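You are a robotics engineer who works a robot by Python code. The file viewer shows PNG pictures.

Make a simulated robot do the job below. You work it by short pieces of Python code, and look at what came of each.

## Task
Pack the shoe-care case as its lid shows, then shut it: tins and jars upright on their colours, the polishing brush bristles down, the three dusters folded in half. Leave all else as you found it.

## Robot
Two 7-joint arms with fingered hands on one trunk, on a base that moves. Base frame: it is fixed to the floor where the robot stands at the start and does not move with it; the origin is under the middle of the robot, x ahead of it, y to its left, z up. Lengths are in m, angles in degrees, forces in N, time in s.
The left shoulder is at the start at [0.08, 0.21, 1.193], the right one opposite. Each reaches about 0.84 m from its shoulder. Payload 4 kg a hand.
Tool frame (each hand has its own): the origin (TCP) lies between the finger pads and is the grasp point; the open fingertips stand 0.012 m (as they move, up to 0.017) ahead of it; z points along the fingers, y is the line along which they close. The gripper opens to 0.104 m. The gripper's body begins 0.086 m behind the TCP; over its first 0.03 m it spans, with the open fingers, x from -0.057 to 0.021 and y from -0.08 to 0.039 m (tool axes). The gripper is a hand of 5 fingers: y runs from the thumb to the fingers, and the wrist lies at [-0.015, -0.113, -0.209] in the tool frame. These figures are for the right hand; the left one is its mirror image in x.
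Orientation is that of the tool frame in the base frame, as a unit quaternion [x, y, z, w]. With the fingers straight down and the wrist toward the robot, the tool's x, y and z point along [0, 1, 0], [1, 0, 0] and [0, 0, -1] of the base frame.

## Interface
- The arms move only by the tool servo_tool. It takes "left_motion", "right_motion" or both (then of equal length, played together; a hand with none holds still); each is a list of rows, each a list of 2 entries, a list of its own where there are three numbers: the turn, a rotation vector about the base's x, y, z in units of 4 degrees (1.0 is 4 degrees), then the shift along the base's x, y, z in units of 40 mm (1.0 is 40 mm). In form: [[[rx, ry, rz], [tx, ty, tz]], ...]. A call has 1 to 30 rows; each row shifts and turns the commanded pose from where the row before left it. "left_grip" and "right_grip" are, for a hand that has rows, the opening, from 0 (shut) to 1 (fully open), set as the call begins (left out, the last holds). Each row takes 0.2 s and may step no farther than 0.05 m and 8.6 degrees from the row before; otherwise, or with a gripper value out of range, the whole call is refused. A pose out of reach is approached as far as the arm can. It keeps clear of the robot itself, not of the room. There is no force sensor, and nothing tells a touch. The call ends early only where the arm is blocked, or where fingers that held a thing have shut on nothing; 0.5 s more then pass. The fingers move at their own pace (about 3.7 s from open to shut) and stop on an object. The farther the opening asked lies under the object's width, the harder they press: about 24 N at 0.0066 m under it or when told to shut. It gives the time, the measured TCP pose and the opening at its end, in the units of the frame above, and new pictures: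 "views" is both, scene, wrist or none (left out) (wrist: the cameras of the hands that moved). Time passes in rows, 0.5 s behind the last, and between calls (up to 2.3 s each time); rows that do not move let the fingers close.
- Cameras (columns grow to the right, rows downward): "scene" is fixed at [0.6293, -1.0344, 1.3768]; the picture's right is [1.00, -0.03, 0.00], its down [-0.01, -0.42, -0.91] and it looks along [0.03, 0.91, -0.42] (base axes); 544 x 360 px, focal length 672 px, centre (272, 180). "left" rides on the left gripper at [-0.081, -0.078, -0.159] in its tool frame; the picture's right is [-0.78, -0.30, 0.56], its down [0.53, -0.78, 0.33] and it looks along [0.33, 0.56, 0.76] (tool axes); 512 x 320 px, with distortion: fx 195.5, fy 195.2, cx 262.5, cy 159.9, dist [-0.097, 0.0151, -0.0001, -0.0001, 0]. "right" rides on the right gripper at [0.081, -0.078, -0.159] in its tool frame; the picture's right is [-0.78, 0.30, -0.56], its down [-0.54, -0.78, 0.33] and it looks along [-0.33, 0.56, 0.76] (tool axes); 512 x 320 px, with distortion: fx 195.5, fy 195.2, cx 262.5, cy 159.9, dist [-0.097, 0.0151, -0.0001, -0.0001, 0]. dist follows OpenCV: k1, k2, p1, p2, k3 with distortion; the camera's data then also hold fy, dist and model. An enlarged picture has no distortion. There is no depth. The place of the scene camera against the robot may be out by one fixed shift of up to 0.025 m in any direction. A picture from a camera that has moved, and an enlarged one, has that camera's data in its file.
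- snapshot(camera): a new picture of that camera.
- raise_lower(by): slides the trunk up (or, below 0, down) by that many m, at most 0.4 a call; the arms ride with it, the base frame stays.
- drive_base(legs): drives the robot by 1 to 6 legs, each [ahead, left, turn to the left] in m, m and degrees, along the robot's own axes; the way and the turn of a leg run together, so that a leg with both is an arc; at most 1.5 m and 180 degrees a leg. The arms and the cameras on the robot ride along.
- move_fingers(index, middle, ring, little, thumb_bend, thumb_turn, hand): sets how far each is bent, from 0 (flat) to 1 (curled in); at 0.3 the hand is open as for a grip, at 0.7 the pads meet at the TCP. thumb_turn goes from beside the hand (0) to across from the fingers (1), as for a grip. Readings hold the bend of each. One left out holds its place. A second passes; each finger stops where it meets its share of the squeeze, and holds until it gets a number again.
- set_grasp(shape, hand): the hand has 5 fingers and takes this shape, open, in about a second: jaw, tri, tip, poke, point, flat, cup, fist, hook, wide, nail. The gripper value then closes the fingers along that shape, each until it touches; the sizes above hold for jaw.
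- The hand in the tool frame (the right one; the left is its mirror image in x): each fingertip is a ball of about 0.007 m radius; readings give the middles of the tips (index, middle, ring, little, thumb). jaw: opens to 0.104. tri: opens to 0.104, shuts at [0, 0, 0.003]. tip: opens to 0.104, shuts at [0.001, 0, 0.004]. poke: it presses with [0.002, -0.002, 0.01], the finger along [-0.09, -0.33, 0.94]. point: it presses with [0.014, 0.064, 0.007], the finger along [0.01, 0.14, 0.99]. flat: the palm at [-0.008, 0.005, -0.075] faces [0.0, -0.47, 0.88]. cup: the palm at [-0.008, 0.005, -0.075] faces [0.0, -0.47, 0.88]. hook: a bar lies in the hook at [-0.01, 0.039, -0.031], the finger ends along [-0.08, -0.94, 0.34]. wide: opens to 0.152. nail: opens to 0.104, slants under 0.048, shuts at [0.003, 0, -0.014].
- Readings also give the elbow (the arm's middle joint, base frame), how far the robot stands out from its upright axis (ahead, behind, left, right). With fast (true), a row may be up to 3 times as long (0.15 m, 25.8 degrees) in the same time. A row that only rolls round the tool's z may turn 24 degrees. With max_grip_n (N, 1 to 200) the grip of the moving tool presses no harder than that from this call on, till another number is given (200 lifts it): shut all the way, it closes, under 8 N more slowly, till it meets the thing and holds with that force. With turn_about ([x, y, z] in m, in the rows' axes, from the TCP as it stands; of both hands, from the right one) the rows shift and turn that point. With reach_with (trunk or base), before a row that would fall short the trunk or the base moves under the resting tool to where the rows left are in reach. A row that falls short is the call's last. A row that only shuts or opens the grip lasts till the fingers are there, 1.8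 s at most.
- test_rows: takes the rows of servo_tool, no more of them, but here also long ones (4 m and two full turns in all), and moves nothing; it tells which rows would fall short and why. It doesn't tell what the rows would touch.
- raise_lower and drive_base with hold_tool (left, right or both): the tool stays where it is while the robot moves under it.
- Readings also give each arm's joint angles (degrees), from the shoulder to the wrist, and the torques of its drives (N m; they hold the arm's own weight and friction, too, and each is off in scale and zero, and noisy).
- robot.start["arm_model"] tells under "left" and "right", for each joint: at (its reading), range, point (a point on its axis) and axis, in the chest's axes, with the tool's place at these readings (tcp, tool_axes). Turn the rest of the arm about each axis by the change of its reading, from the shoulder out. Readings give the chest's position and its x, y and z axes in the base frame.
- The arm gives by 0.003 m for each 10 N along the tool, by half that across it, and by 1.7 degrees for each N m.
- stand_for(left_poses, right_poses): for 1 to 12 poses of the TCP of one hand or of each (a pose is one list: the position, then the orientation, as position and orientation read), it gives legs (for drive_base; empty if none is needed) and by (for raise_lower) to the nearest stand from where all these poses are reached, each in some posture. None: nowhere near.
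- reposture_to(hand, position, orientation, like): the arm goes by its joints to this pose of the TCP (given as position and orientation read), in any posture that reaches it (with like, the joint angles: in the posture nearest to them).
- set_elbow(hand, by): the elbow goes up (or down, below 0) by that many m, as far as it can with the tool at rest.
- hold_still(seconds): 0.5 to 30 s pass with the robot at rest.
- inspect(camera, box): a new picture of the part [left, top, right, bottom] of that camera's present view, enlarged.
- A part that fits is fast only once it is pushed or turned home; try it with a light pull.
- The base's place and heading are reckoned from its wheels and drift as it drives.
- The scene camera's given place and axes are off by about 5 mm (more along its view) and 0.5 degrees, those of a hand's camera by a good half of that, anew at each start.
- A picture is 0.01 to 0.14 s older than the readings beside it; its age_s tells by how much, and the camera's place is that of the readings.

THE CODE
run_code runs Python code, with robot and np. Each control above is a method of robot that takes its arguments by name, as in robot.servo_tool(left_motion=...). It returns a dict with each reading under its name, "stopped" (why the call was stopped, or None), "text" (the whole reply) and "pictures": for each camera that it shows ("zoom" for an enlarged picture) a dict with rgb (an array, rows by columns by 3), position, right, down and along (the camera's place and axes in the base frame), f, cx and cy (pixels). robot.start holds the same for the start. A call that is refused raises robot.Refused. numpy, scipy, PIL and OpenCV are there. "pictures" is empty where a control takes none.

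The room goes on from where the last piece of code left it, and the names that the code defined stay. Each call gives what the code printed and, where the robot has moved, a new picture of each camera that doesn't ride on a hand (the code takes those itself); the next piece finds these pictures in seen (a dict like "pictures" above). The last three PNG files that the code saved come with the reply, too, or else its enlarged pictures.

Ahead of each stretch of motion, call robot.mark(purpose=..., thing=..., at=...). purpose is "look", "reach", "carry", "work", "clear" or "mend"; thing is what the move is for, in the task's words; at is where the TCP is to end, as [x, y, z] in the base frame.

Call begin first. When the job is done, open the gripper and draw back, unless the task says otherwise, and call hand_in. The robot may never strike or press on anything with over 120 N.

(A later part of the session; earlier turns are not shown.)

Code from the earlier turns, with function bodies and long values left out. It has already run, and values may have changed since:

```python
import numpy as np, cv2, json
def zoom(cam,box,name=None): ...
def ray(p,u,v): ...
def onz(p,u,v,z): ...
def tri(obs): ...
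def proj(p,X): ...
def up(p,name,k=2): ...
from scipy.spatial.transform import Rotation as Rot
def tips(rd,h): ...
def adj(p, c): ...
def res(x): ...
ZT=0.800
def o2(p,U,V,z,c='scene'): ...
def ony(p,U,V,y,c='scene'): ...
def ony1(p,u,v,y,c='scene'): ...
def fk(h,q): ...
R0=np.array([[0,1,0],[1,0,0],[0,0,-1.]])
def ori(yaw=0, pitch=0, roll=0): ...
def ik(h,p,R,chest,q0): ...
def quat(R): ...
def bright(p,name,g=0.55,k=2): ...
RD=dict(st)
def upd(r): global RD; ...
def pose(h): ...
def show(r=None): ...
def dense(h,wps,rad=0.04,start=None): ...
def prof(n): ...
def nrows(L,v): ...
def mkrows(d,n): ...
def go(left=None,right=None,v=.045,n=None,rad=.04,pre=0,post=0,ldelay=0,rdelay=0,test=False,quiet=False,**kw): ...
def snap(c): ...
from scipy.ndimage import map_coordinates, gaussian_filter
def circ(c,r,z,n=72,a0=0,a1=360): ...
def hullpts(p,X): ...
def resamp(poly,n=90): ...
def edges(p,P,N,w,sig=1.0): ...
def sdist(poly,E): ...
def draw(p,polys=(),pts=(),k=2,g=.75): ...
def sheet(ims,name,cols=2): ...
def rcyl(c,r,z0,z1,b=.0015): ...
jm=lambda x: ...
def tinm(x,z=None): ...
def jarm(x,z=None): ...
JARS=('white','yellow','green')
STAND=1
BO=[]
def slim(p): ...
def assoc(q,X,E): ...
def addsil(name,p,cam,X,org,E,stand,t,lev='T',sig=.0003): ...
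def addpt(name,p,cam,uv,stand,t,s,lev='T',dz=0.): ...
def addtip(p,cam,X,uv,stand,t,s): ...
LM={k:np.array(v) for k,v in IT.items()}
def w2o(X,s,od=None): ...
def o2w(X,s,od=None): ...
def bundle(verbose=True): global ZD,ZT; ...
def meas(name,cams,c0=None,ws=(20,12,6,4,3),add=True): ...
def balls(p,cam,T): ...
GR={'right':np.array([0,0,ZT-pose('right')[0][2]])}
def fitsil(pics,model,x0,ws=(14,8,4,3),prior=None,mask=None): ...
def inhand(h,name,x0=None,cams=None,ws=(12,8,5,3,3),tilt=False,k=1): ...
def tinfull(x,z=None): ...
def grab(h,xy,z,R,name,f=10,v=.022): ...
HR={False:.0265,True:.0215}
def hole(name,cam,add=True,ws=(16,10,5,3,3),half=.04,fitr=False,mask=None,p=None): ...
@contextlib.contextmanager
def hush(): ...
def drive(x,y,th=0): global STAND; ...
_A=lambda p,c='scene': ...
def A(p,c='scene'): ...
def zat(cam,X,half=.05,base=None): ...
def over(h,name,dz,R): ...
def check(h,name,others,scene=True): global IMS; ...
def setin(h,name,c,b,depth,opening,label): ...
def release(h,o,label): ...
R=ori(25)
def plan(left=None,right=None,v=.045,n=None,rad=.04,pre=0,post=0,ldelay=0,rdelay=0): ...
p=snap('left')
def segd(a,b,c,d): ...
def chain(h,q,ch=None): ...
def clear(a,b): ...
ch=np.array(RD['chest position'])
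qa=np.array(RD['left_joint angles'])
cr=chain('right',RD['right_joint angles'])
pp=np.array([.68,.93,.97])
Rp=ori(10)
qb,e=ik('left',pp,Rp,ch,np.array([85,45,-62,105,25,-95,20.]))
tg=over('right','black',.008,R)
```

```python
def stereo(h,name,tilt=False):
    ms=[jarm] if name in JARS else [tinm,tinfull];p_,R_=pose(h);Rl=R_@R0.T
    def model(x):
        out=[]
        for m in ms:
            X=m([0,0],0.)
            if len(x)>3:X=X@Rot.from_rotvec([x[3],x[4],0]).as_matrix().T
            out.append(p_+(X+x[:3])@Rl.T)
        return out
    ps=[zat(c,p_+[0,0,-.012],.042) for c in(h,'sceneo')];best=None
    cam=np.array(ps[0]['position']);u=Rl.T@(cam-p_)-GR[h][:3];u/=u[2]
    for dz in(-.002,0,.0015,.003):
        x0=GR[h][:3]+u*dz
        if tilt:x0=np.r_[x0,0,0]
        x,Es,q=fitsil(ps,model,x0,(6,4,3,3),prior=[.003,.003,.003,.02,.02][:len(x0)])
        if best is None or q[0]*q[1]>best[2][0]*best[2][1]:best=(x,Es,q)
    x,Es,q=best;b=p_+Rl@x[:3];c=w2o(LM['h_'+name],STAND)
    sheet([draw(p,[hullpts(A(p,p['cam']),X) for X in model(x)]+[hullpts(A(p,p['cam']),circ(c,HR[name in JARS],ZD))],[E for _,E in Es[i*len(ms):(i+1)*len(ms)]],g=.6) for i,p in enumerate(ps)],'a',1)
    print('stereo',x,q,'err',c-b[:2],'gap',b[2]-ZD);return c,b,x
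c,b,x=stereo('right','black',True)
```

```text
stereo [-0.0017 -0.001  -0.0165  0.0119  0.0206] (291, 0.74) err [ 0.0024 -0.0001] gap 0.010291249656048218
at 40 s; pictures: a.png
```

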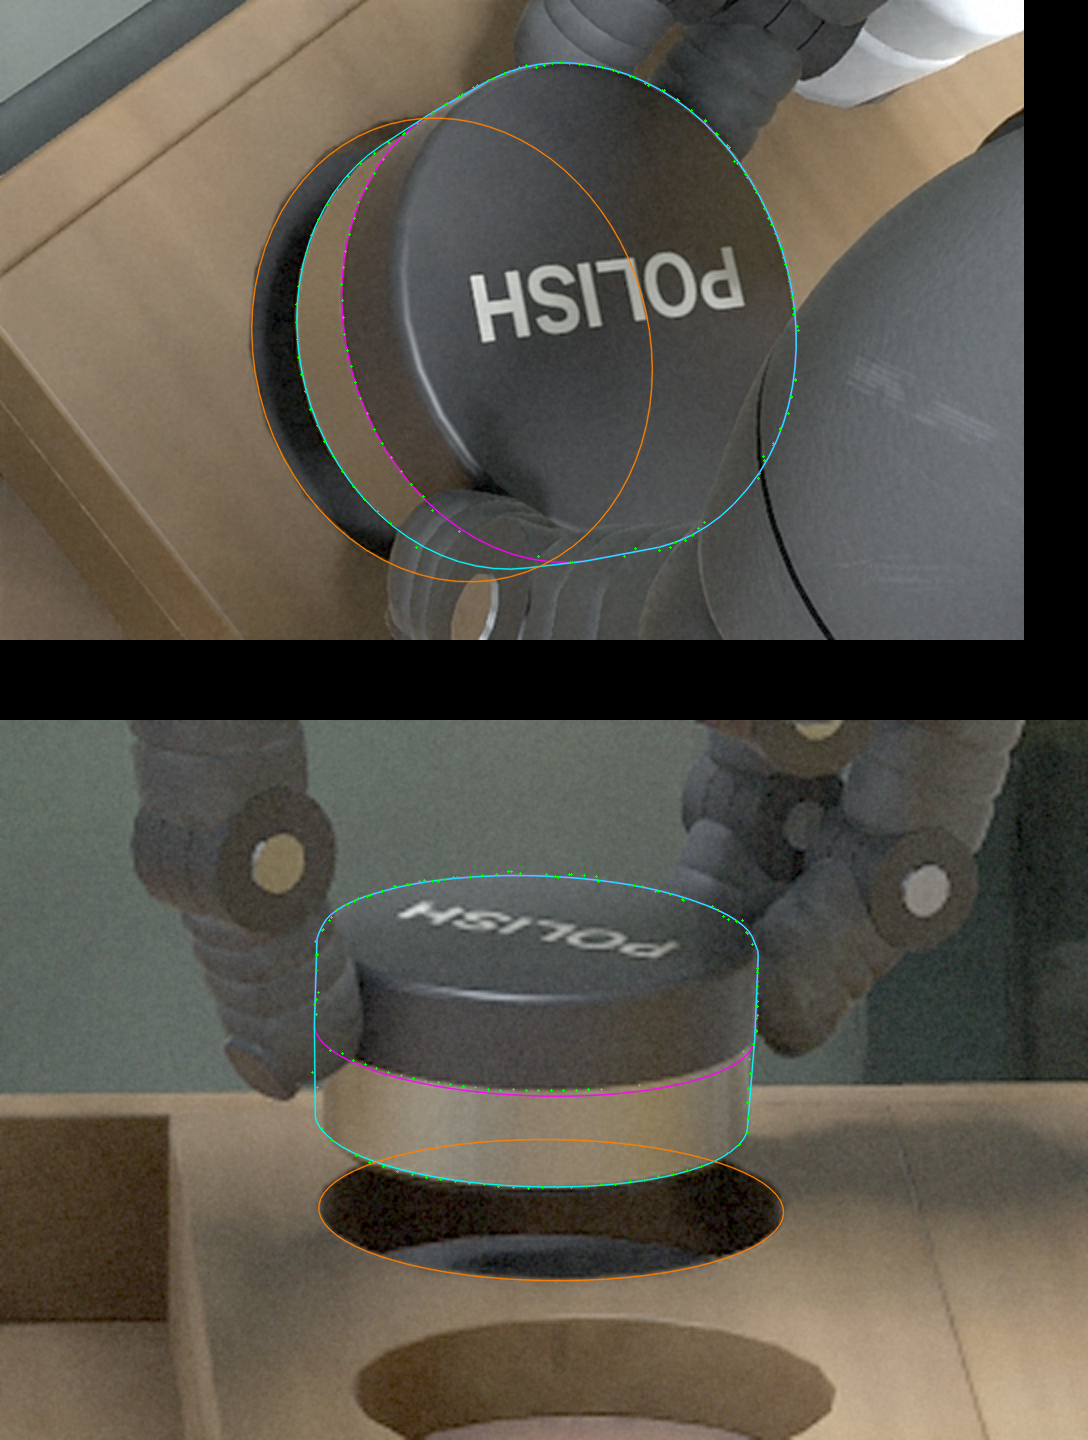

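```python
b[0]+=.0003
tg=setin('right','black',c,b,.0065,.56,'black polish tin');print(pose('right')[0]-tg)
def look(h,name,half=.042):
    c=w2o(LM['h_'+name],STAND)
    sheet([draw(zat(cam,np.r_[c,ZD+.01],half),k=1) for cam in(h,'sceneo')],'a',2)
look('right','black')
```

```text
t 40.9 stopped None base [0.2414, 0.496, 0.4] chest [0.2483, 0.4979, 1.194]
  left [0.6804, 0.9301, 0.9705] ypr [10.   0.1  0.1] w 0.0512 q [82.2, 47.8, -53.4, 107.5, 46.0, -91.5, 4.2] elb [0.336, 0.921, 0.984]
  right [0.7303, 0.7105, 0.8436] ypr [24.8  0.2 -0.1] w 0.0424 q [-20.1, 56.9, -65.2, 62.5, 20.2, -69.7, 54.0] elb [0.564, 0.356, 1.023]
[-0.0005 -0.0001  0.0004]
at 41 s; pictures: scene, a.png
```

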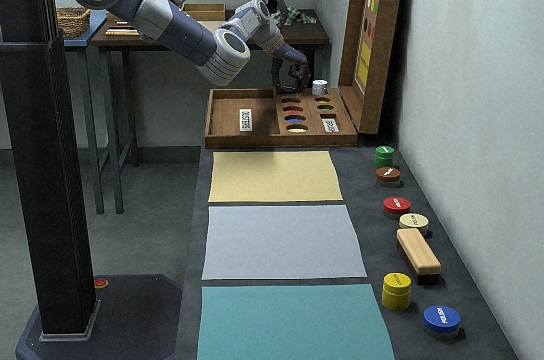

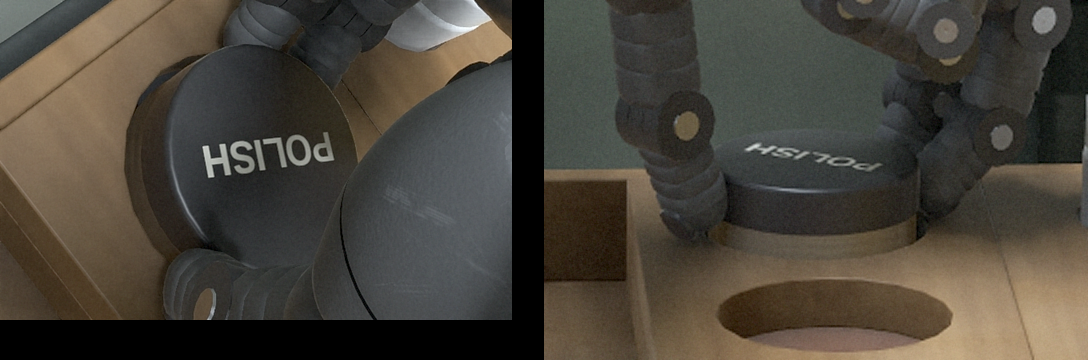

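```python
release('right',.6,'black polish tin')
p_,R_=pose('right');t=w2o(LM['brown'],STAND);R=ori(-32)
w=[(p_+[0,0,.055],R_),((.745,.50,.915),ori(8)),((.80,.30,.915),ori(-15)),((t[0]-.005,t[1]+.003,.878),R)]
robot.mark(purpose='reach',thing='brown polish tin',at=[t[0],t[1],.82])
go(right=w,test=True);go(right=w)
def edges(p,P,N,w,sig=1.0):
    key='_g%.1f'%sig
    if key not in p:
        a=p['rgb'].astype(float)+6;s_=a.sum(-1,keepdims=True)
        p[key]=gaussian_filter(np.concatenate([np.sqrt(s_/765)*255*p.get('wI',1.5),a/s_*400],-1),(sig,sig,0))
    im=p[key];t=np.arange(-w,w+.01,.25);T=np.c_[-N[:,1],N[:,0]];prof_=0
    for k in(-2,-1,0,1,2):
        Q=P[:,None]+t[None,:,None]*N[:,None]+k*T[:,None]
        prof_=prof_+np.stack([map_coordinates(im[...,c],[Q[...,1]-.5,Q[...,0]-.5],order=1,mode='nearest') for c in range(4)],-1)/5
    g=np.linalg.norm(prof_[:,4:]-prof_[:,:-4],axis=-1);tt=t[2:-2]
    i=(g*np.exp(-.5*(tt/w)**2)).argmax(1);s=g[np.arange(len(P)),i];E=P+tt[i][:,None]*N
    ok=(i>0)&(i<len(tt)-1)&(s>2.5)&(E[:,0]>2)&(E[:,1]>2)&(E[:,0]<im.shape[1]-2)&(E[:,1]<im.shape[0]-2)
    return E,ok,s
IMS=[];m=meas('brown',('right','scene'),ws=(30,20,10,5,3));meas('green',('right',),ws=(30,20,10,5,3));meas('red',('scene',));meas('cream',('scene',));print(t)
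IMS.append(draw(zat('scene',np.r_[LM['h_black'],ZD],.05),k=1));sheet(IMS,'a',2)
```

```text
opened 0.0636 42.4
16 rows: every row is in reach
right fingertips at the last pose, as now bent (base frame): [[0.937, 0.2, 0.873], [0.929, 0.184, 0.873], [0.881, 0.195, 0.935], [0.873, 0.185, 0.94], [0.866, 0.234, 0.875]]
t 46.1 stopped None base [0.2414, 0.496, 0.4] chest [0.2487, 0.4963, 1.1934]
  left [0.6802, 0.9295, 0.9703] ypr [10.   0.1  0.1] w 0.0512 q [82.3, 47.8, -53.3, 107.5, 46.1, -91.4, 4.1] elb [0.336, 0.921, 0.983]
  right [0.8991, 0.2121, 0.8783] ypr [-31.7  -0.5   0.1] w 0.062 q [31.9, 55.6, -55.9, 66.9, 16.0, -78.2, 51.4] elb [0.524, 0.146, 1.015]
brown right [0.9042 0.2025] (90, 0.83)
brown scene [0.9069 0.2157] (90, 1.0)
green right [0.9107 0.2807] (90, 1.0)
red scene [0.8965 0.0759] (90, 0.97)
cream scene [0.9134 0.0095] (71, 0.99)
[0.9035 0.2097]
at 46 s; pictures: scene, a.png
```

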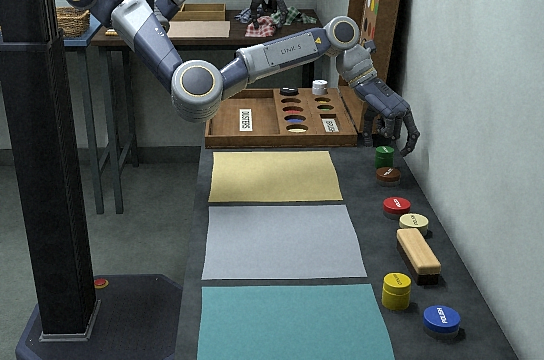

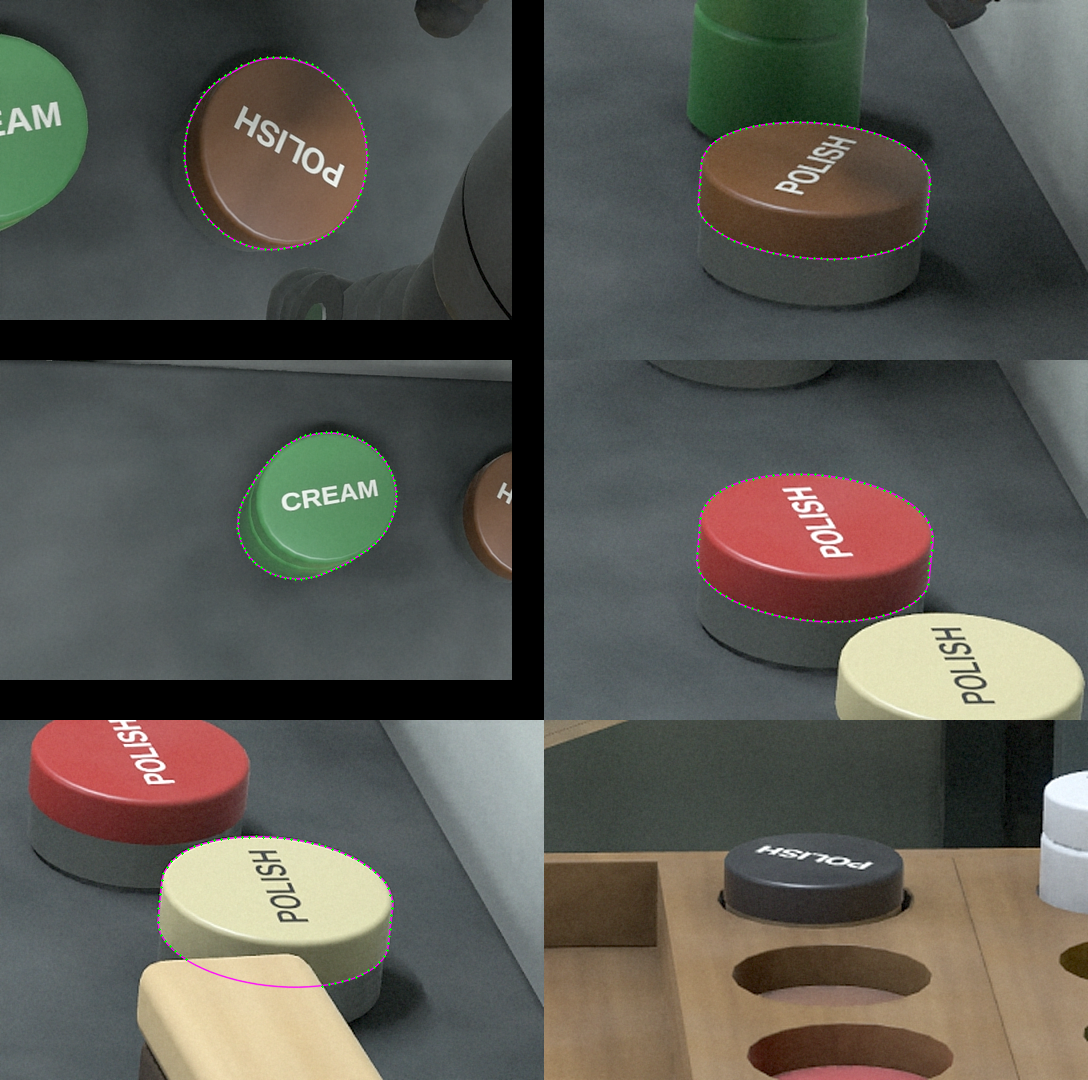

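```python
bundle()
print(w2o(LM['brown'],STAND),w2o(LM['h_brown'],STAND),w2o(LM['h_black'],STAND))
zz=zat('sceneo',pose('right')[0]+[0,0,-.02],.06);TT=tips(RD,'right')
sheet([draw(zz,balls(zz,'sceneo',TT[[0,1,4]]))],'a');print(proj(A(zz,'sceneo'),TT[[0,1,4]])*2)
```

```text
scene [ 0.0029 -0.0101  0.0027  0.0003  0.0015  0.    ] [0.003  0.001  0.0021]
left [ 0.0004 -0.0017 -0.003   0.001  -0.0022 -0.0015] [0.0005 0.0004 0.0006]
right [-0.0014  0.002  -0.0036 -0.0011  0.001   0.0008] [0.0005 0.0004 0.0006]
ZT 0.8017 +-0.0005 ZD 0.8327 OD [-0.002  -0.0077 -0.005 ] bad []
[0.9035 0.204 ] [0.7308 0.6418] [0.73   0.7088]
[[792.5786 294.5402]
 [753.0386 334.6401]
 [330.1132 216.2897]]
at 46 s; pictures: a.png
```

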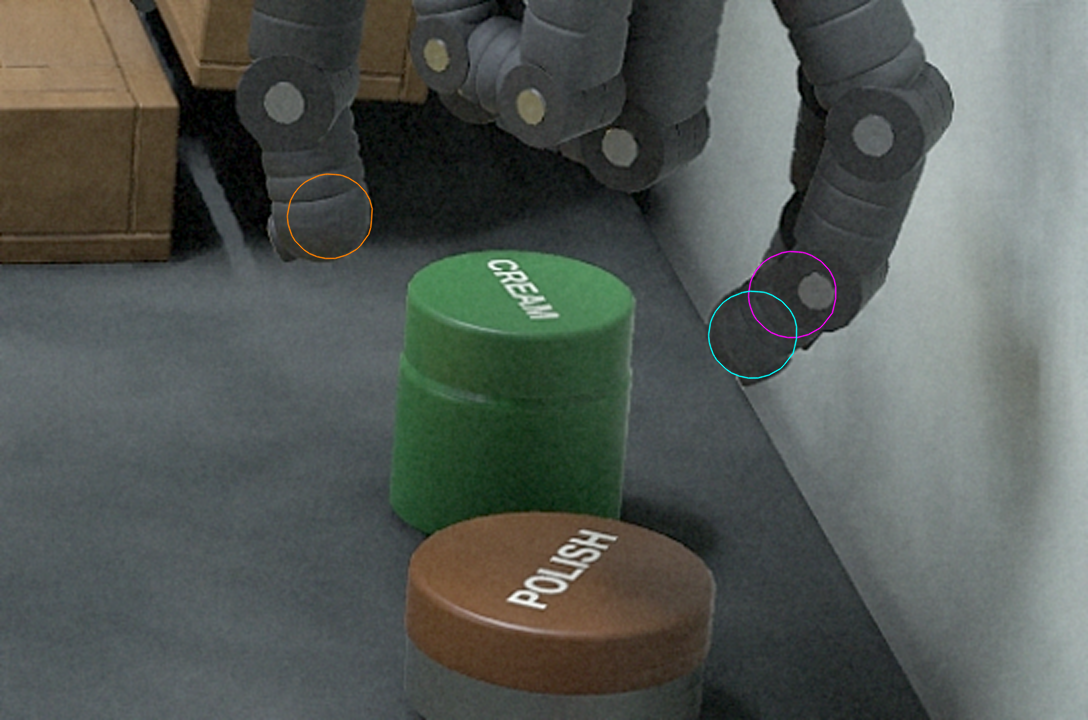

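```python
addtip(zz,'scene',TT[1],(754/2,336/2),STAND,RD['t'],3);addtip(zz,'scene',TT[4],(322/2,214/2),STAND,RD['t'],3)
grab('right',np.array([.9038,.2032]),ZT+.0195,R,'brown polish tin')
IMS=[];GR['right']=inhand('right','brown')
assert RD['right_width']>.036 and np.abs(GR['right'][:2]).max()<.004
p_,R_=pose('right');R=ori(20);tg=over('right','brown',.008,R)
robot.mark(purpose='carry',thing='brown polish tin',at=over('right','brown',-.007,R).round(3).tolist())
go(right=[(p_+[-.004,0,.06],R_),((.81,.29,.905),ori(-15)),((.74,.55,.90),ori(12)),(tg+[0,-.005,.028],R),(tg,R)])
c,b=check('right','brown',('blue',));c,b,x=stereo('right','brown',True)
```

```text
t 49.4 stopped None base [0.2414, 0.496, 0.4] chest [0.2485, 0.4964, 1.1938]
  left [0.6803, 0.9296, 0.9703] ypr [10.   0.1  0.1] w 0.0512 q [82.3, 47.7, -53.3, 107.4, 46.1, -91.4, 4.0] elb [0.336, 0.921, 0.983]
  right [0.9032, 0.2039, 0.8212] ypr [-32.2   0.3   0.1] w 0.042 q [31.8, 51.6, -58.4, 60.8, 12.7, -69.1, 53.7] elb [0.513, 0.153, 0.999]
[[0.009, 0.028, 0.0041], [-0.0096, 0.0284, 0.0041], [-0.0249, -0.0074, -0.0604], [-0.0355, -0.0071, -0.0654], [0.0001, -0.0295, 0.003]]
in hand right brown [ 0.0003 -0.0006 -0.0195] (70, 0.9)
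t 52.9 stopped None base [0.2414, 0.496, 0.4] chest [0.2484, 0.4977, 1.1939]
  left [0.6803, 0.9301, 0.97] ypr [10.   0.1  0.1] w 0.0512 q [82.3, 47.7, -53.4, 107.5, 46.0, -91.4, 4.1] elb [0.336, 0.921, 0.983]
  right [0.7304, 0.6433, 0.859] ypr [19.9 -0.3 -0.1] w 0.042 q [-8.2, 52.9, -67.2, 77.1, 18.3, -77.8, 54.9] elb [0.562, 0.303, 1.007]
in hand right brown [-0.0004 -0.0008 -0.0195] (72, 0.85)
hole blue right [0.7324 0.5079] d [-0.0001 -0.0002] (90, 0.97)
hole [0.7308 0.6418] item [0.7302 0.6423 0.8395] err [ 0.0007 -0.0005] gap 0.006889316562299297
stereo [-0.0014 -0.0003 -0.0181 -0.0012  0.0101] (279, 0.86) err [ 0.0018 -0.0007] gap 0.008267885596650149
at 53 s; pictures: scene, b.png, a.png
```

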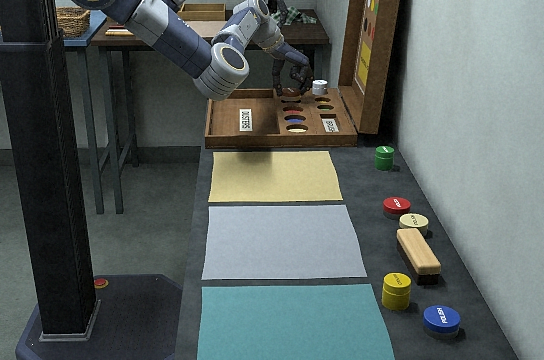

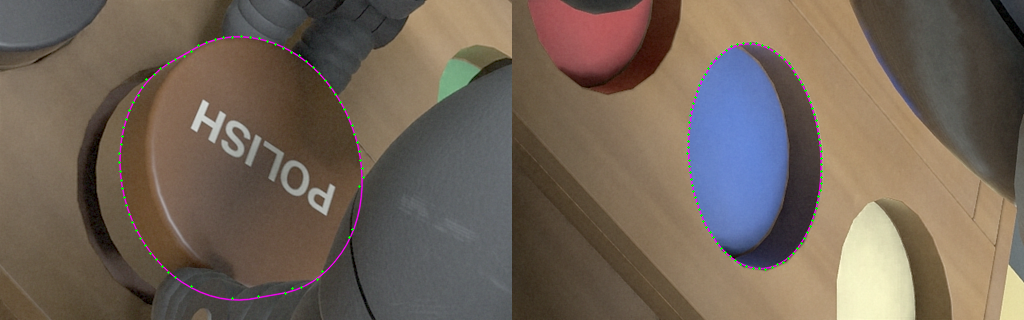

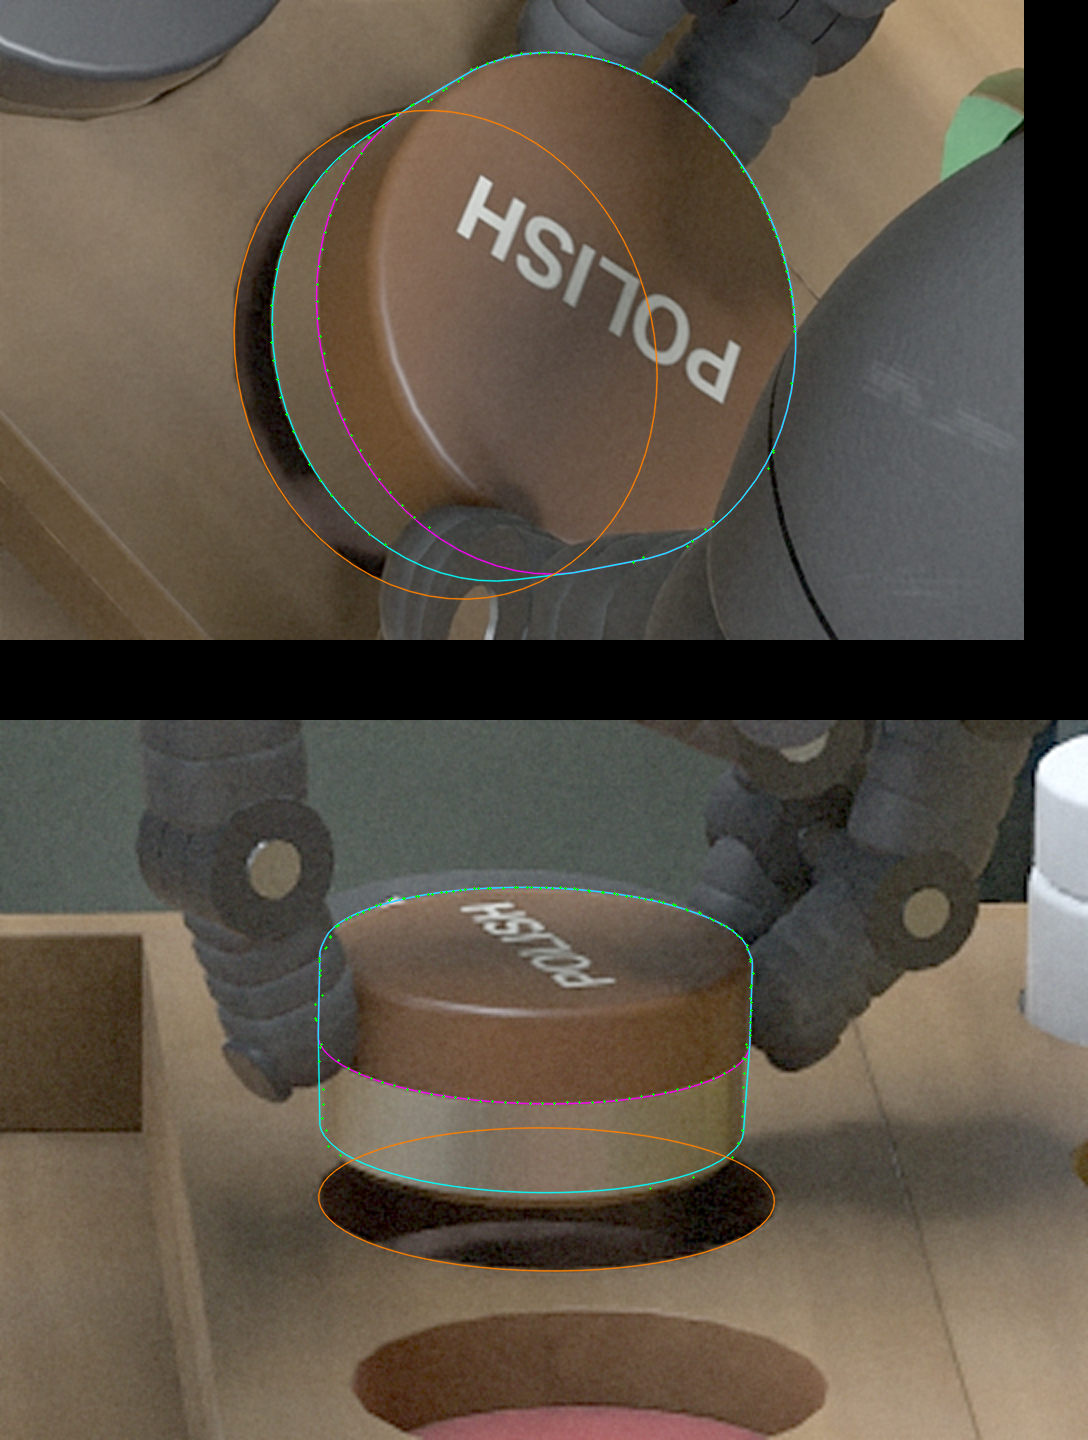

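```python
b[0]+=.0002;b[2]-=.0006
tg=setin('right','brown',c,b,.0068,.56,'brown polish tin');print(pose('right')[0]-tg)
look('right','brown')
```

```text
t 54.1 stopped None base [0.2414, 0.496, 0.4] chest [0.2484, 0.4976, 1.1939]
  left [0.6803, 0.9301, 0.97] ypr [10.   0.1  0.1] w 0.0512 q [82.3, 47.7, -53.4, 107.5, 46.0, -91.4, 4.1] elb [0.336, 0.921, 0.983]
  right [0.7318, 0.6422, 0.8449] ypr [19.9 -0.3 -0.1] w 0.042 q [-8.0, 51.6, -67.7, 75.8, 17.2, -75.8, 55.0] elb [0.557, 0.301, 1.002]
[-0.0002 -0.0004  0.0004]
at 54 s; pictures: scene, a.png
```

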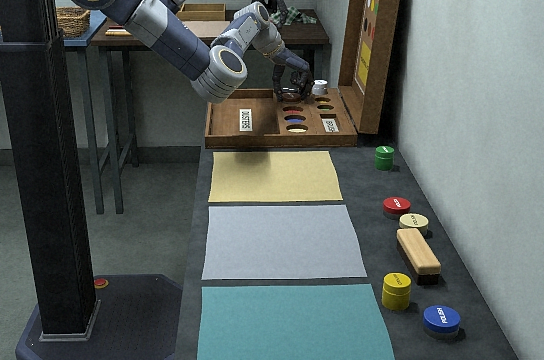

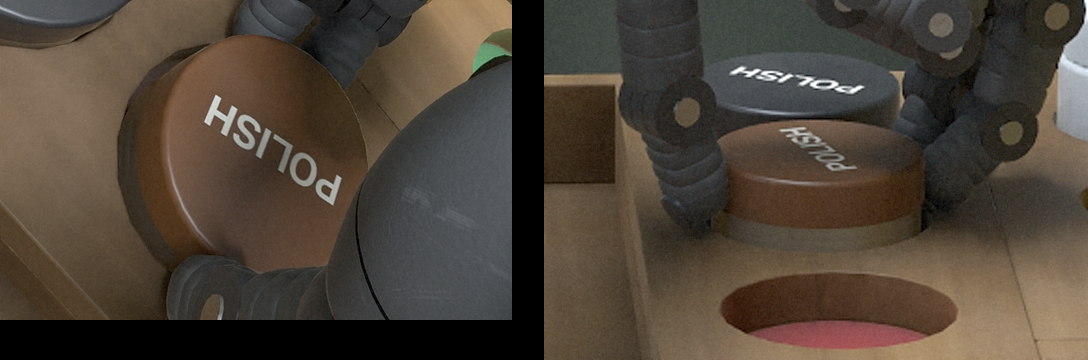

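```python
release('right',.6,'brown polish tin')
p_,R_=pose('right');t=w2o(LM['red'],STAND);R=ori(-17)
w=[(p_+[0,0,.055],R_),((.76,.42,.91),ori(5)),((.84,.16,.905),ori(-12)),((t[0]-.003,t[1]+.003,.872),R)]
robot.mark(purpose='reach',thing='red polish tin',at=[t[0],t[1],.82])
go(right=w)
IMS=[];m=meas('red',('right',),ws=(30,20,10,5,3));meas('green',('scene',));print(t)
IMS.append(draw(zat('scene',np.r_[LM['h_brown'],ZD],.05),k=1));sheet(IMS,'a',2)
```

```text
opened 0.0624 55.6
t 59.5 stopped None base [0.2414, 0.496, 0.4] chest [0.2485, 0.4958, 1.1929]
  left [0.6803, 0.9291, 0.9705] ypr [10.   0.1  0.2] w 0.0512 q [82.2, 47.9, -53.2, 107.4, 46.1, -91.5, 4.1] elb [0.336, 0.921, 0.983]
  right [0.8897, 0.0662, 0.8717] ypr [-16.8   0.3   0. ] w 0.0624 q [48.8, 57.3, -53.5, 59.3, 34.6, -62.3, 14.4] elb [0.478, 0.092, 1.021]
red right [0.8929 0.063 ] (90, 0.97)
green scene [0.9123 0.2872] (65, 0.72)
[0.8928 0.0643]
at 59 s; pictures: scene, a.png
```

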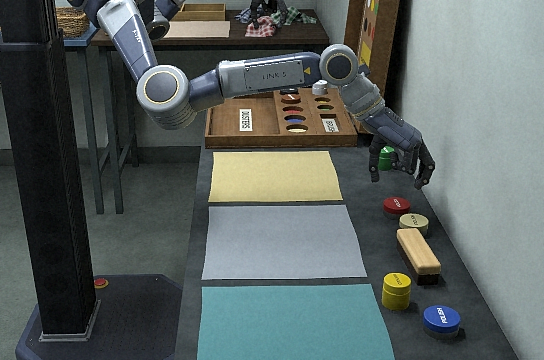

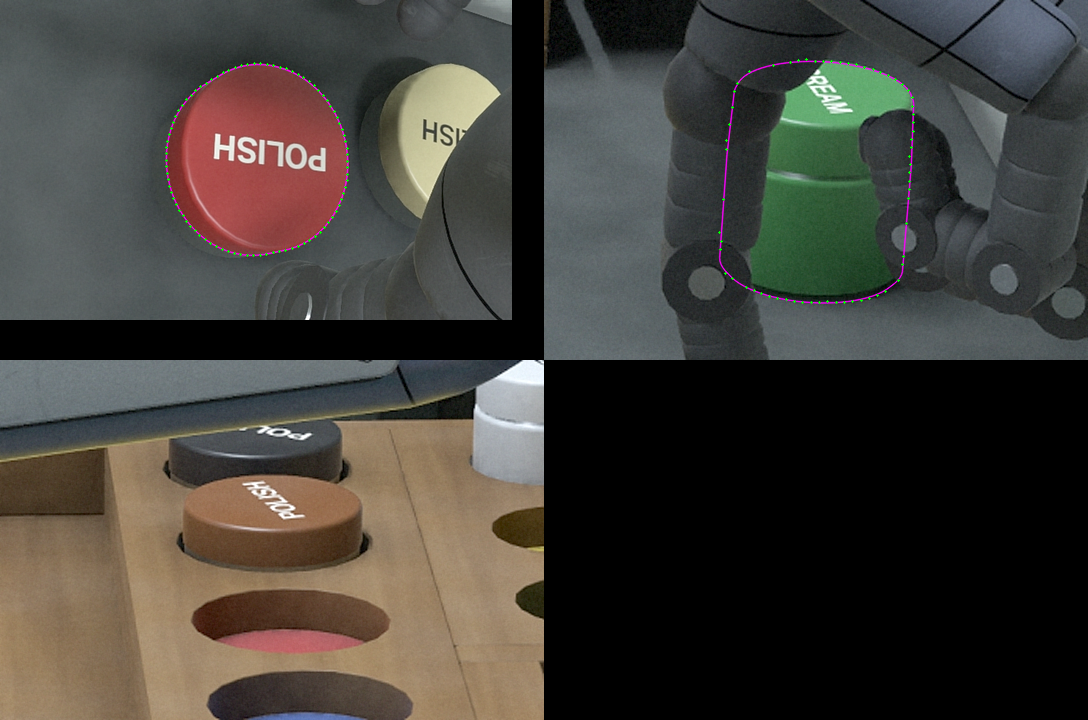

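```python
BO[:]=[o for o in BO if not(o.get('name')=='green' and o['cam']=='scene')]
grab('right',m['right'],ZT+.0195,R,'red polish tin')
IMS=[];GR['right']=inhand('right','red')
assert RD['right_width']>.036 and np.abs(GR['right'][:2]).max()<.004
p_,R_=pose('right');R=ori(12);tg=over('right','red',.008,R)+[.0012,-.0004,0]
robot.mark(purpose='carry',thing='red polish tin',at=over('right','red',-.007,R).round(3).tolist())
go(right=[(p_+[-.004,0,.055],R_),((.82,.20,.90),ori(-8)),((.745,.48,.90),ori(8)),(tg+[0,-.005,.028],R),(tg,R)])
c,b=check('right','red',('cream',));c,b,x=stereo('right','red',True)
```

```text
t 63.1 stopped None base [0.2414, 0.496, 0.4] chest [0.2484, 0.4959, 1.194]
  left [0.6803, 0.9292, 0.9705] ypr [10.   0.1  0.2] w 0.0512 q [82.3, 47.7, -53.4, 107.4, 46.0, -91.4, 4.0] elb [0.336, 0.92, 0.983]
  right [0.893, 0.0639, 0.8217] ypr [-16.8  -0.2  -0. ] w 0.0412 q [47.0, 54.8, -54.9, 52.3, 34.2, -54.9, 13.1] elb [0.479, 0.102, 1.012]
[[0.0098, 0.0271, 0.0036], [-0.0073, 0.0281, 0.0043], [-0.0259, -0.0071, -0.0598], [-0.0356, -0.0072, -0.066], [-0.0002, -0.03, 0.0024]]
in hand right red [-0.0003 -0.0007 -0.0201] (71, 0.94)
t 67.3 stopped None base [0.2414, 0.496, 0.4] chest [0.2483, 0.4973, 1.1939]
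  left [0.6803, 0.9301, 0.97] ypr [10.   0.1  0.1] w 0.0512 q [82.3, 47.7, -53.4, 107.4, 46.0, -91.4, 4.1] elb [0.336, 0.921, 0.983]
  right [0.7334, 0.5757, 0.8605] ypr [11.7 -0.1  0.3] w 0.0408 q [2.8, 47.7, -68.8, 87.3, 13.9, -83.4, 57.3] elb [0.543, 0.259, 0.987]
in hand right red [-0.0008 -0.001  -0.0201] (70, 0.86)
hole cream right [0.7332 0.441 ] d [ 0.     -0.0002] (90, 0.81)
hole [0.7317 0.5751] item [0.7327 0.5747 0.8404] err [-0.0011  0.0004] gap 0.00784202626336683
stereo [-0.0017 -0.0007 -0.0188 -0.0114  0.0028] (295, 0.78) err [-0.0001  0.0002] gap 0.009048031095139741
at 67 s; pictures: scene, b.png, a.png
```

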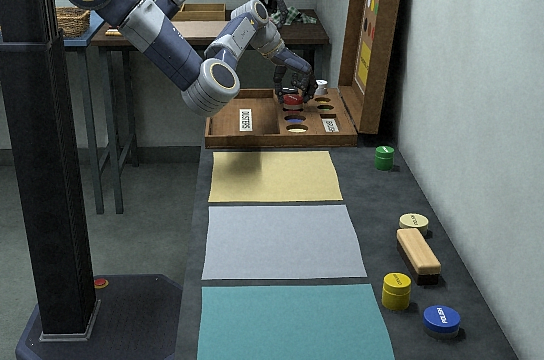

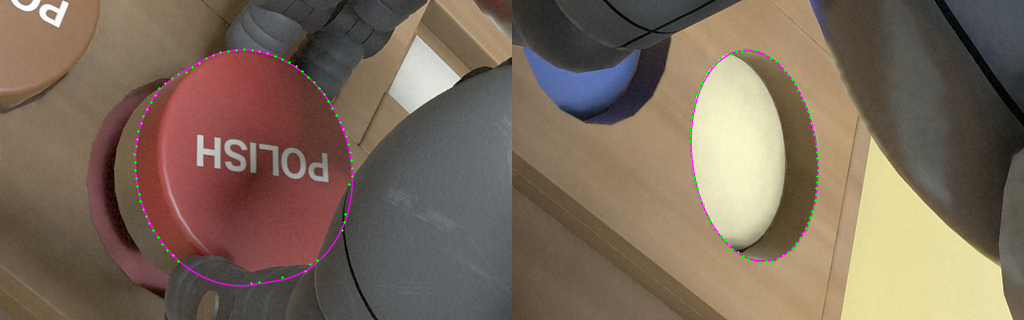

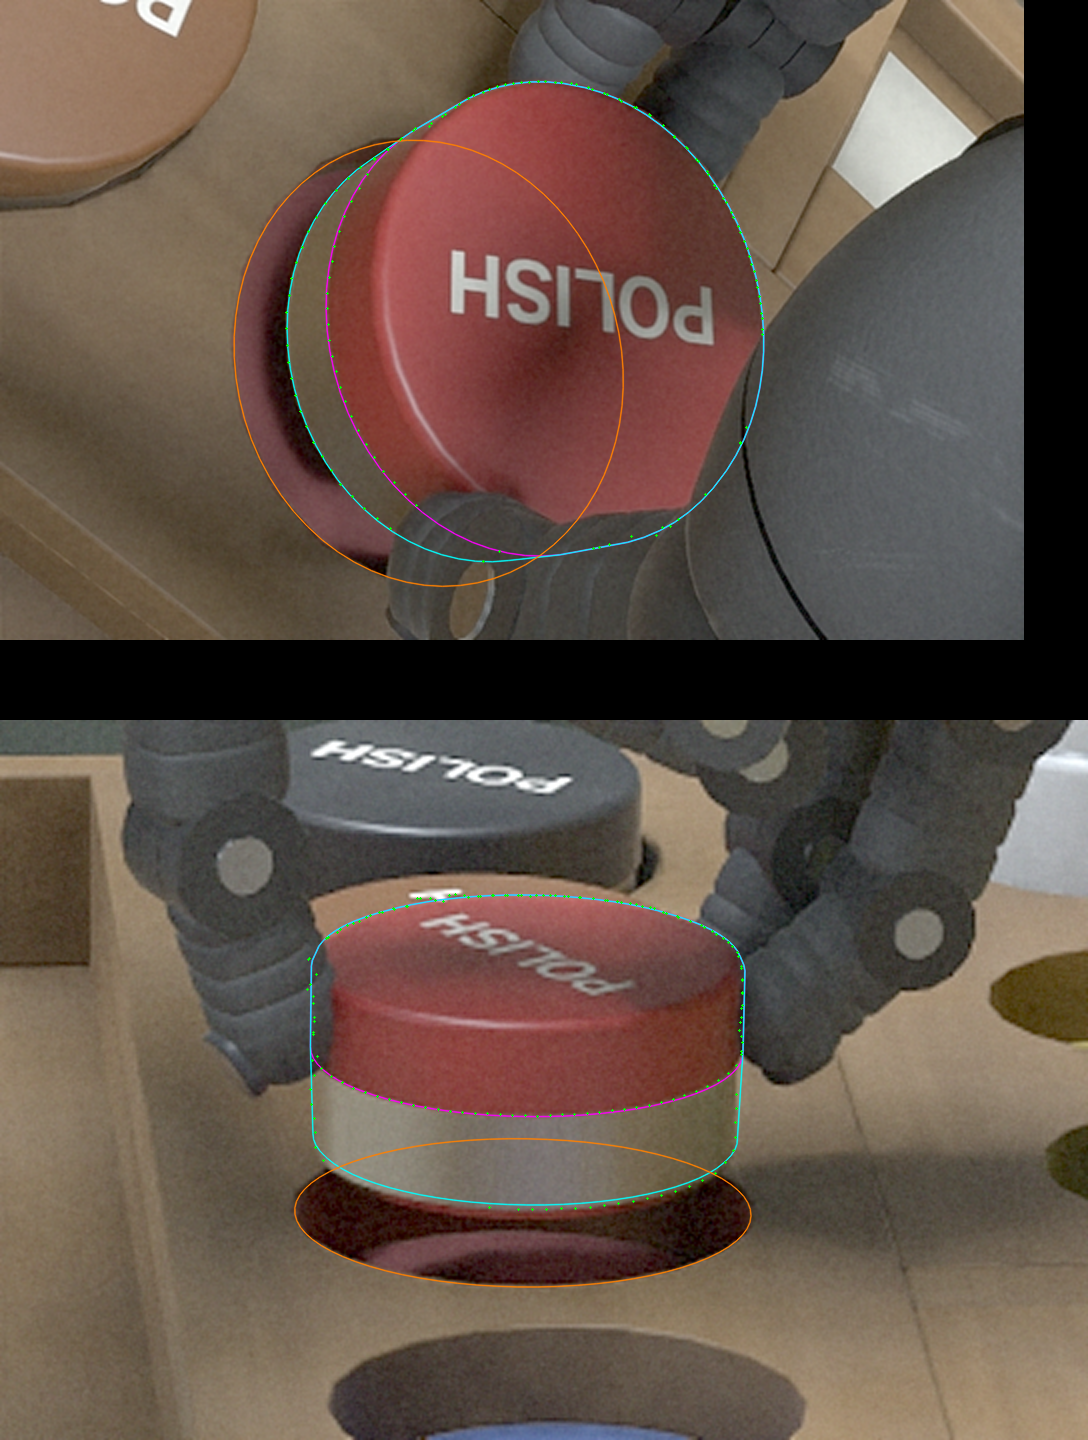

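```python
def seat(h,name,c,b,depth,label):
    global IMS
    g0=GR[h].copy();tg=setin(h,name,c,b,depth,None,label);e=pose(h)[0]-tg
    IMS=[];g=inhand(h,name,ws=(10,6,4,3));print('off',e,'slip',g-g0)
    cc=w2o(LM['h_'+name],STAND);IMS.append(draw(zat('sceneo',np.r_[cc,ZD+.01],.045),k=1));sheet(IMS,'b',2)
    return np.abs(e).max()<.0015 and np.abs(g-g0).max()<.0012
b[2]-=.0006
assert seat('right','red',c,b,.007,'red polish tin')
release('right',.6,'red polish tin')
p_,R_=pose('right');t=w2o(LM['cream'],STAND);R=ori(-46)
w=[(p_+[0,0,.055],R_),((.765,.36,.91),ori(-5)),((.85,.09,.905),ori(-32)),((t[0]-.005,t[1]+.003,.872),R)]
go(right=w,test=True);go(right=w+[((t[0],t[1],.821),R)],test=True);print(t)
```

```text
t 68.4 stopped None base [0.2414, 0.496, 0.4] chest [0.2483, 0.4973, 1.1939]
  left [0.6803, 0.9301, 0.97] ypr [10.   0.1  0.1] w 0.0512 q [82.3, 47.7, -53.4, 107.4, 46.0, -91.4, 4.1] elb [0.336, 0.921, 0.983]
  right [0.7331, 0.5757, 0.8447] ypr [11.7 -0.1  0.3] w 0.0408 q [3.1, 46.0, -69.7, 86.0, 12.5, -81.2, 57.6] elb [0.537, 0.258, 0.981]
in hand right red [-0.0009 -0.0009 -0.02  ] (71, 0.86)
off [-0.0002 -0.0002 -0.0004] slip [-0.0001  0.0001  0.    ]
opened 0.0632 69.9
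18 rows: every row is in reach
right fingertips at the last pose, as now bent (base frame): [[0.937, -0.021, 0.868], [0.925, -0.032, 0.868], [0.881, -0.012, 0.929], [0.872, -0.019, 0.935], [0.876, 0.029, 0.868]]
19 rows: every row is in reach
right fingertips at the last pose, as now bent (base frame): [[0.942, -0.024, 0.816], [0.93, -0.036, 0.816], [0.886, -0.015, 0.878], [0.877, -0.022, 0.883], [0.881, 0.026, 0.817]]
[ 0.9094 -0.0029]
at 70 s; pictures: scene, b.png
```

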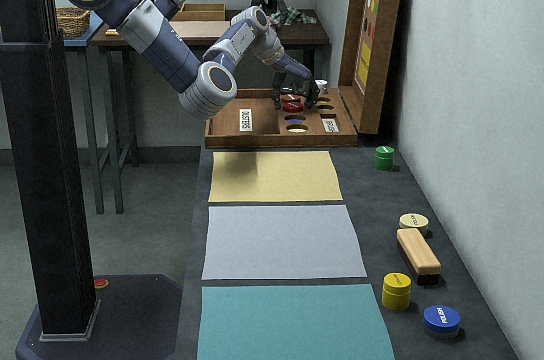

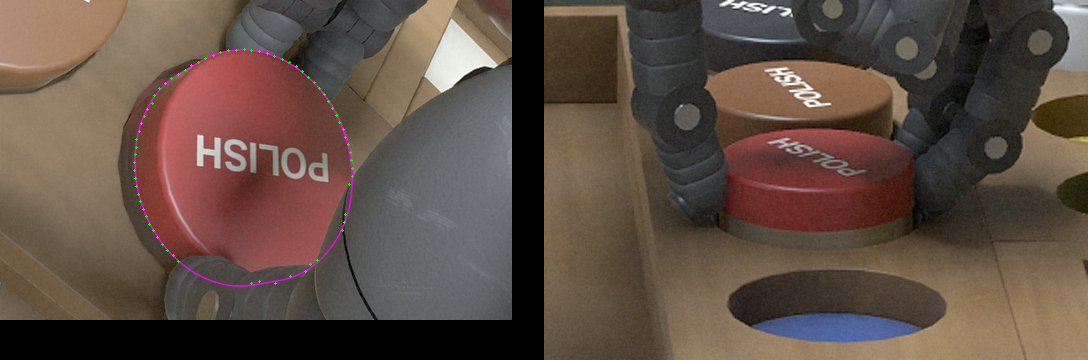

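```python
robot.mark(purpose='reach',thing='cream-coloured polish tin',at=[t[0],t[1],.82])
go(right=w)
IMS=[];m=meas('cream',('right',),ws=(30,20,10,5,3));print(t)
IMS.append(draw(zat('scene',np.r_[LM['h_red'],ZD],.05),k=1));sheet(IMS,'a',2)
p=snap('right');up(p,'b')
```

```text
t 74.1 stopped None base [0.2414, 0.496, 0.4] chest [0.2486, 0.4959, 1.1936]
  left [0.6801, 0.9291, 0.9705] ypr [10.   0.1  0.2] w 0.0512 q [82.3, 47.8, -53.3, 107.5, 46.1, -91.4, 4.1] elb [0.336, 0.921, 0.983]
  right [0.9041, -0.0006, 0.8724] ypr [-45.7   0.3  -0.2] w 0.0632 q [41.1, 62.9, -49.2, 43.9, 18.7, -65.0, 41.2] elb [0.5151, 0.105, 1.045]
cream right [ 0.9099 -0.003 ] (90, 0.98)
[ 0.9094 -0.0029]
at 74 s; pictures: scene, a.png, b.png
```

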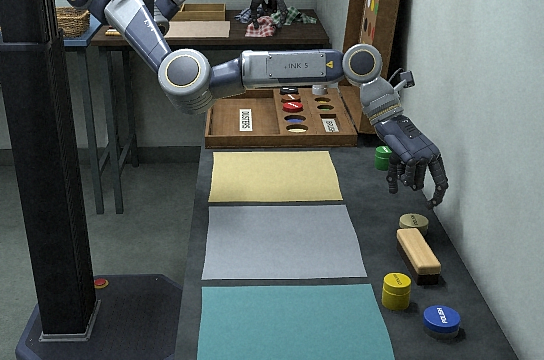

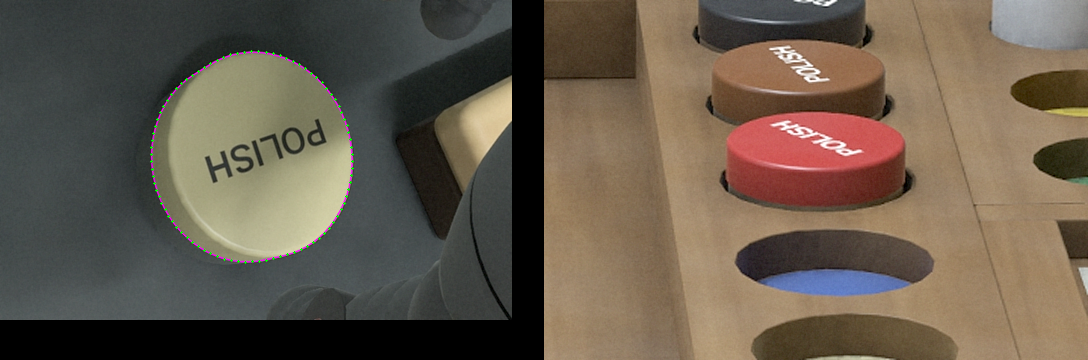

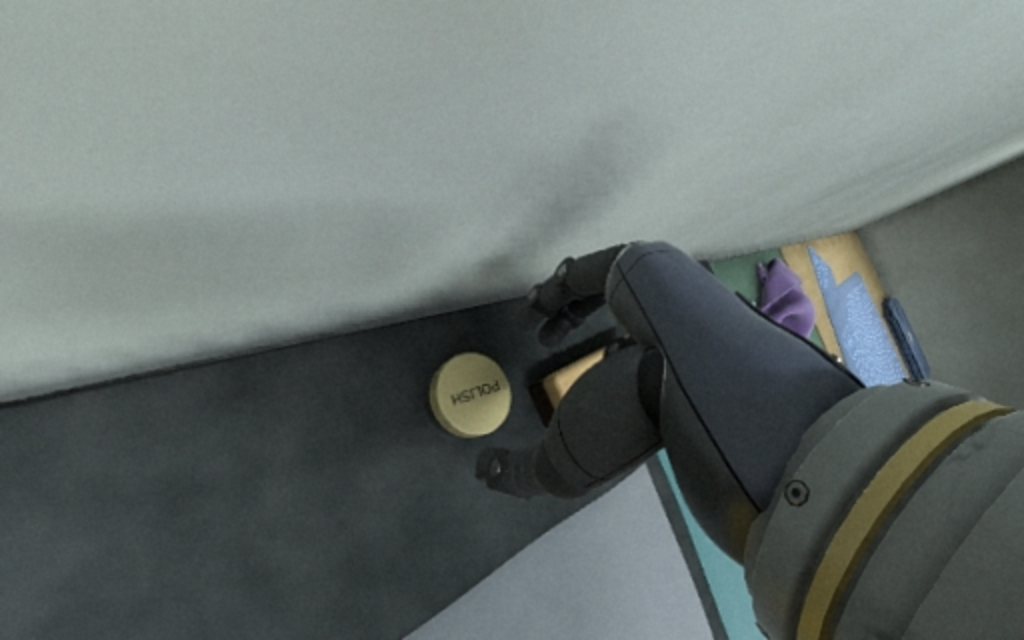

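```python
grab('right',m['right'],ZT+.0195,R,'cream-coloured polish tin')
IMS=[];GR['right']=inhand('right','cream')
assert RD['right_width']>.036 and np.abs(GR['right'][:2]).max()<.004
p_,R_=pose('right');R=ori(0);tg=over('right','cream',.008,R)+[.0012,-.0004,0]
robot.mark(purpose='carry',thing='cream-coloured polish tin',at=over('right','cream',-.007,R).round(3).tolist())
go(right=[(p_+[-.004,.003,.055],R_),((.83,.12,.90),ori(-30)),((.75,.35,.90),ori(-6)),(tg+[0,-.005,.028],R),(tg,R)])
c,b=check('right','cream',('blue',));c,b,x=stereo('right','cream',True)
```

```text
t 77.8 stopped None base [0.2414, 0.496, 0.4] chest [0.2487, 0.4958, 1.1936]
  left [0.6803, 0.9291, 0.9705] ypr [10.   0.1  0.2] w 0.0512 q [82.3, 47.8, -53.3, 107.4, 46.1, -91.4, 4.1] elb [0.336, 0.921, 0.983]
  right [0.909, -0.0022, 0.8203] ypr [-46.2  -0.    0. ] w 0.042 q [37.9, 60.9, -48.8, 35.0, 17.3, -56.5, 42.3] elb [0.521, 0.118, 1.036]
[[0.0094, 0.0272, 0.0042], [-0.0104, 0.0271, 0.0041], [-0.0248, -0.0067, -0.0593], [-0.0354, -0.0068, -0.0665], [0.0005, -0.0309, 0.003]]
in hand right cream [-0.0004 -0.0004 -0.0186] (66, 0.95)
t 81.8 stopped None base [0.2414, 0.496, 0.4] chest [0.2482, 0.4969, 1.1941]
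  left [0.6803, 0.93, 0.97] ypr [10.   0.1  0.1] w 0.0512 q [82.3, 47.7, -53.4, 107.3, 46.0, -91.3, 4.0] elb [0.336, 0.92, 0.983]
  right [0.735, 0.4419, 0.859] ypr [-0.2 -0.2  0.1] w 0.0404 q [27.7, 38.0, -73.3, 101.8, 8.5, -87.5, 52.3] elb [0.478, 0.187, 0.954]
in hand right cream [-0.0012 -0.0009 -0.0186] (71, 0.8)
hole blue right [0.7329 0.5084] d [0.0004 0.0002] (90, 0.86)
hole [0.7332 0.4412] item [0.7337 0.441  0.8404] err [-0.0005  0.0002] gap 0.007826156271314555
stereo [-0.0017 -0.001  -0.0176 -0.0163 -0.003 ] (285, 0.85) err [0.     0.0002] gap 0.008827855318759514
at 82 s; pictures: scene, b.png, a.png
```

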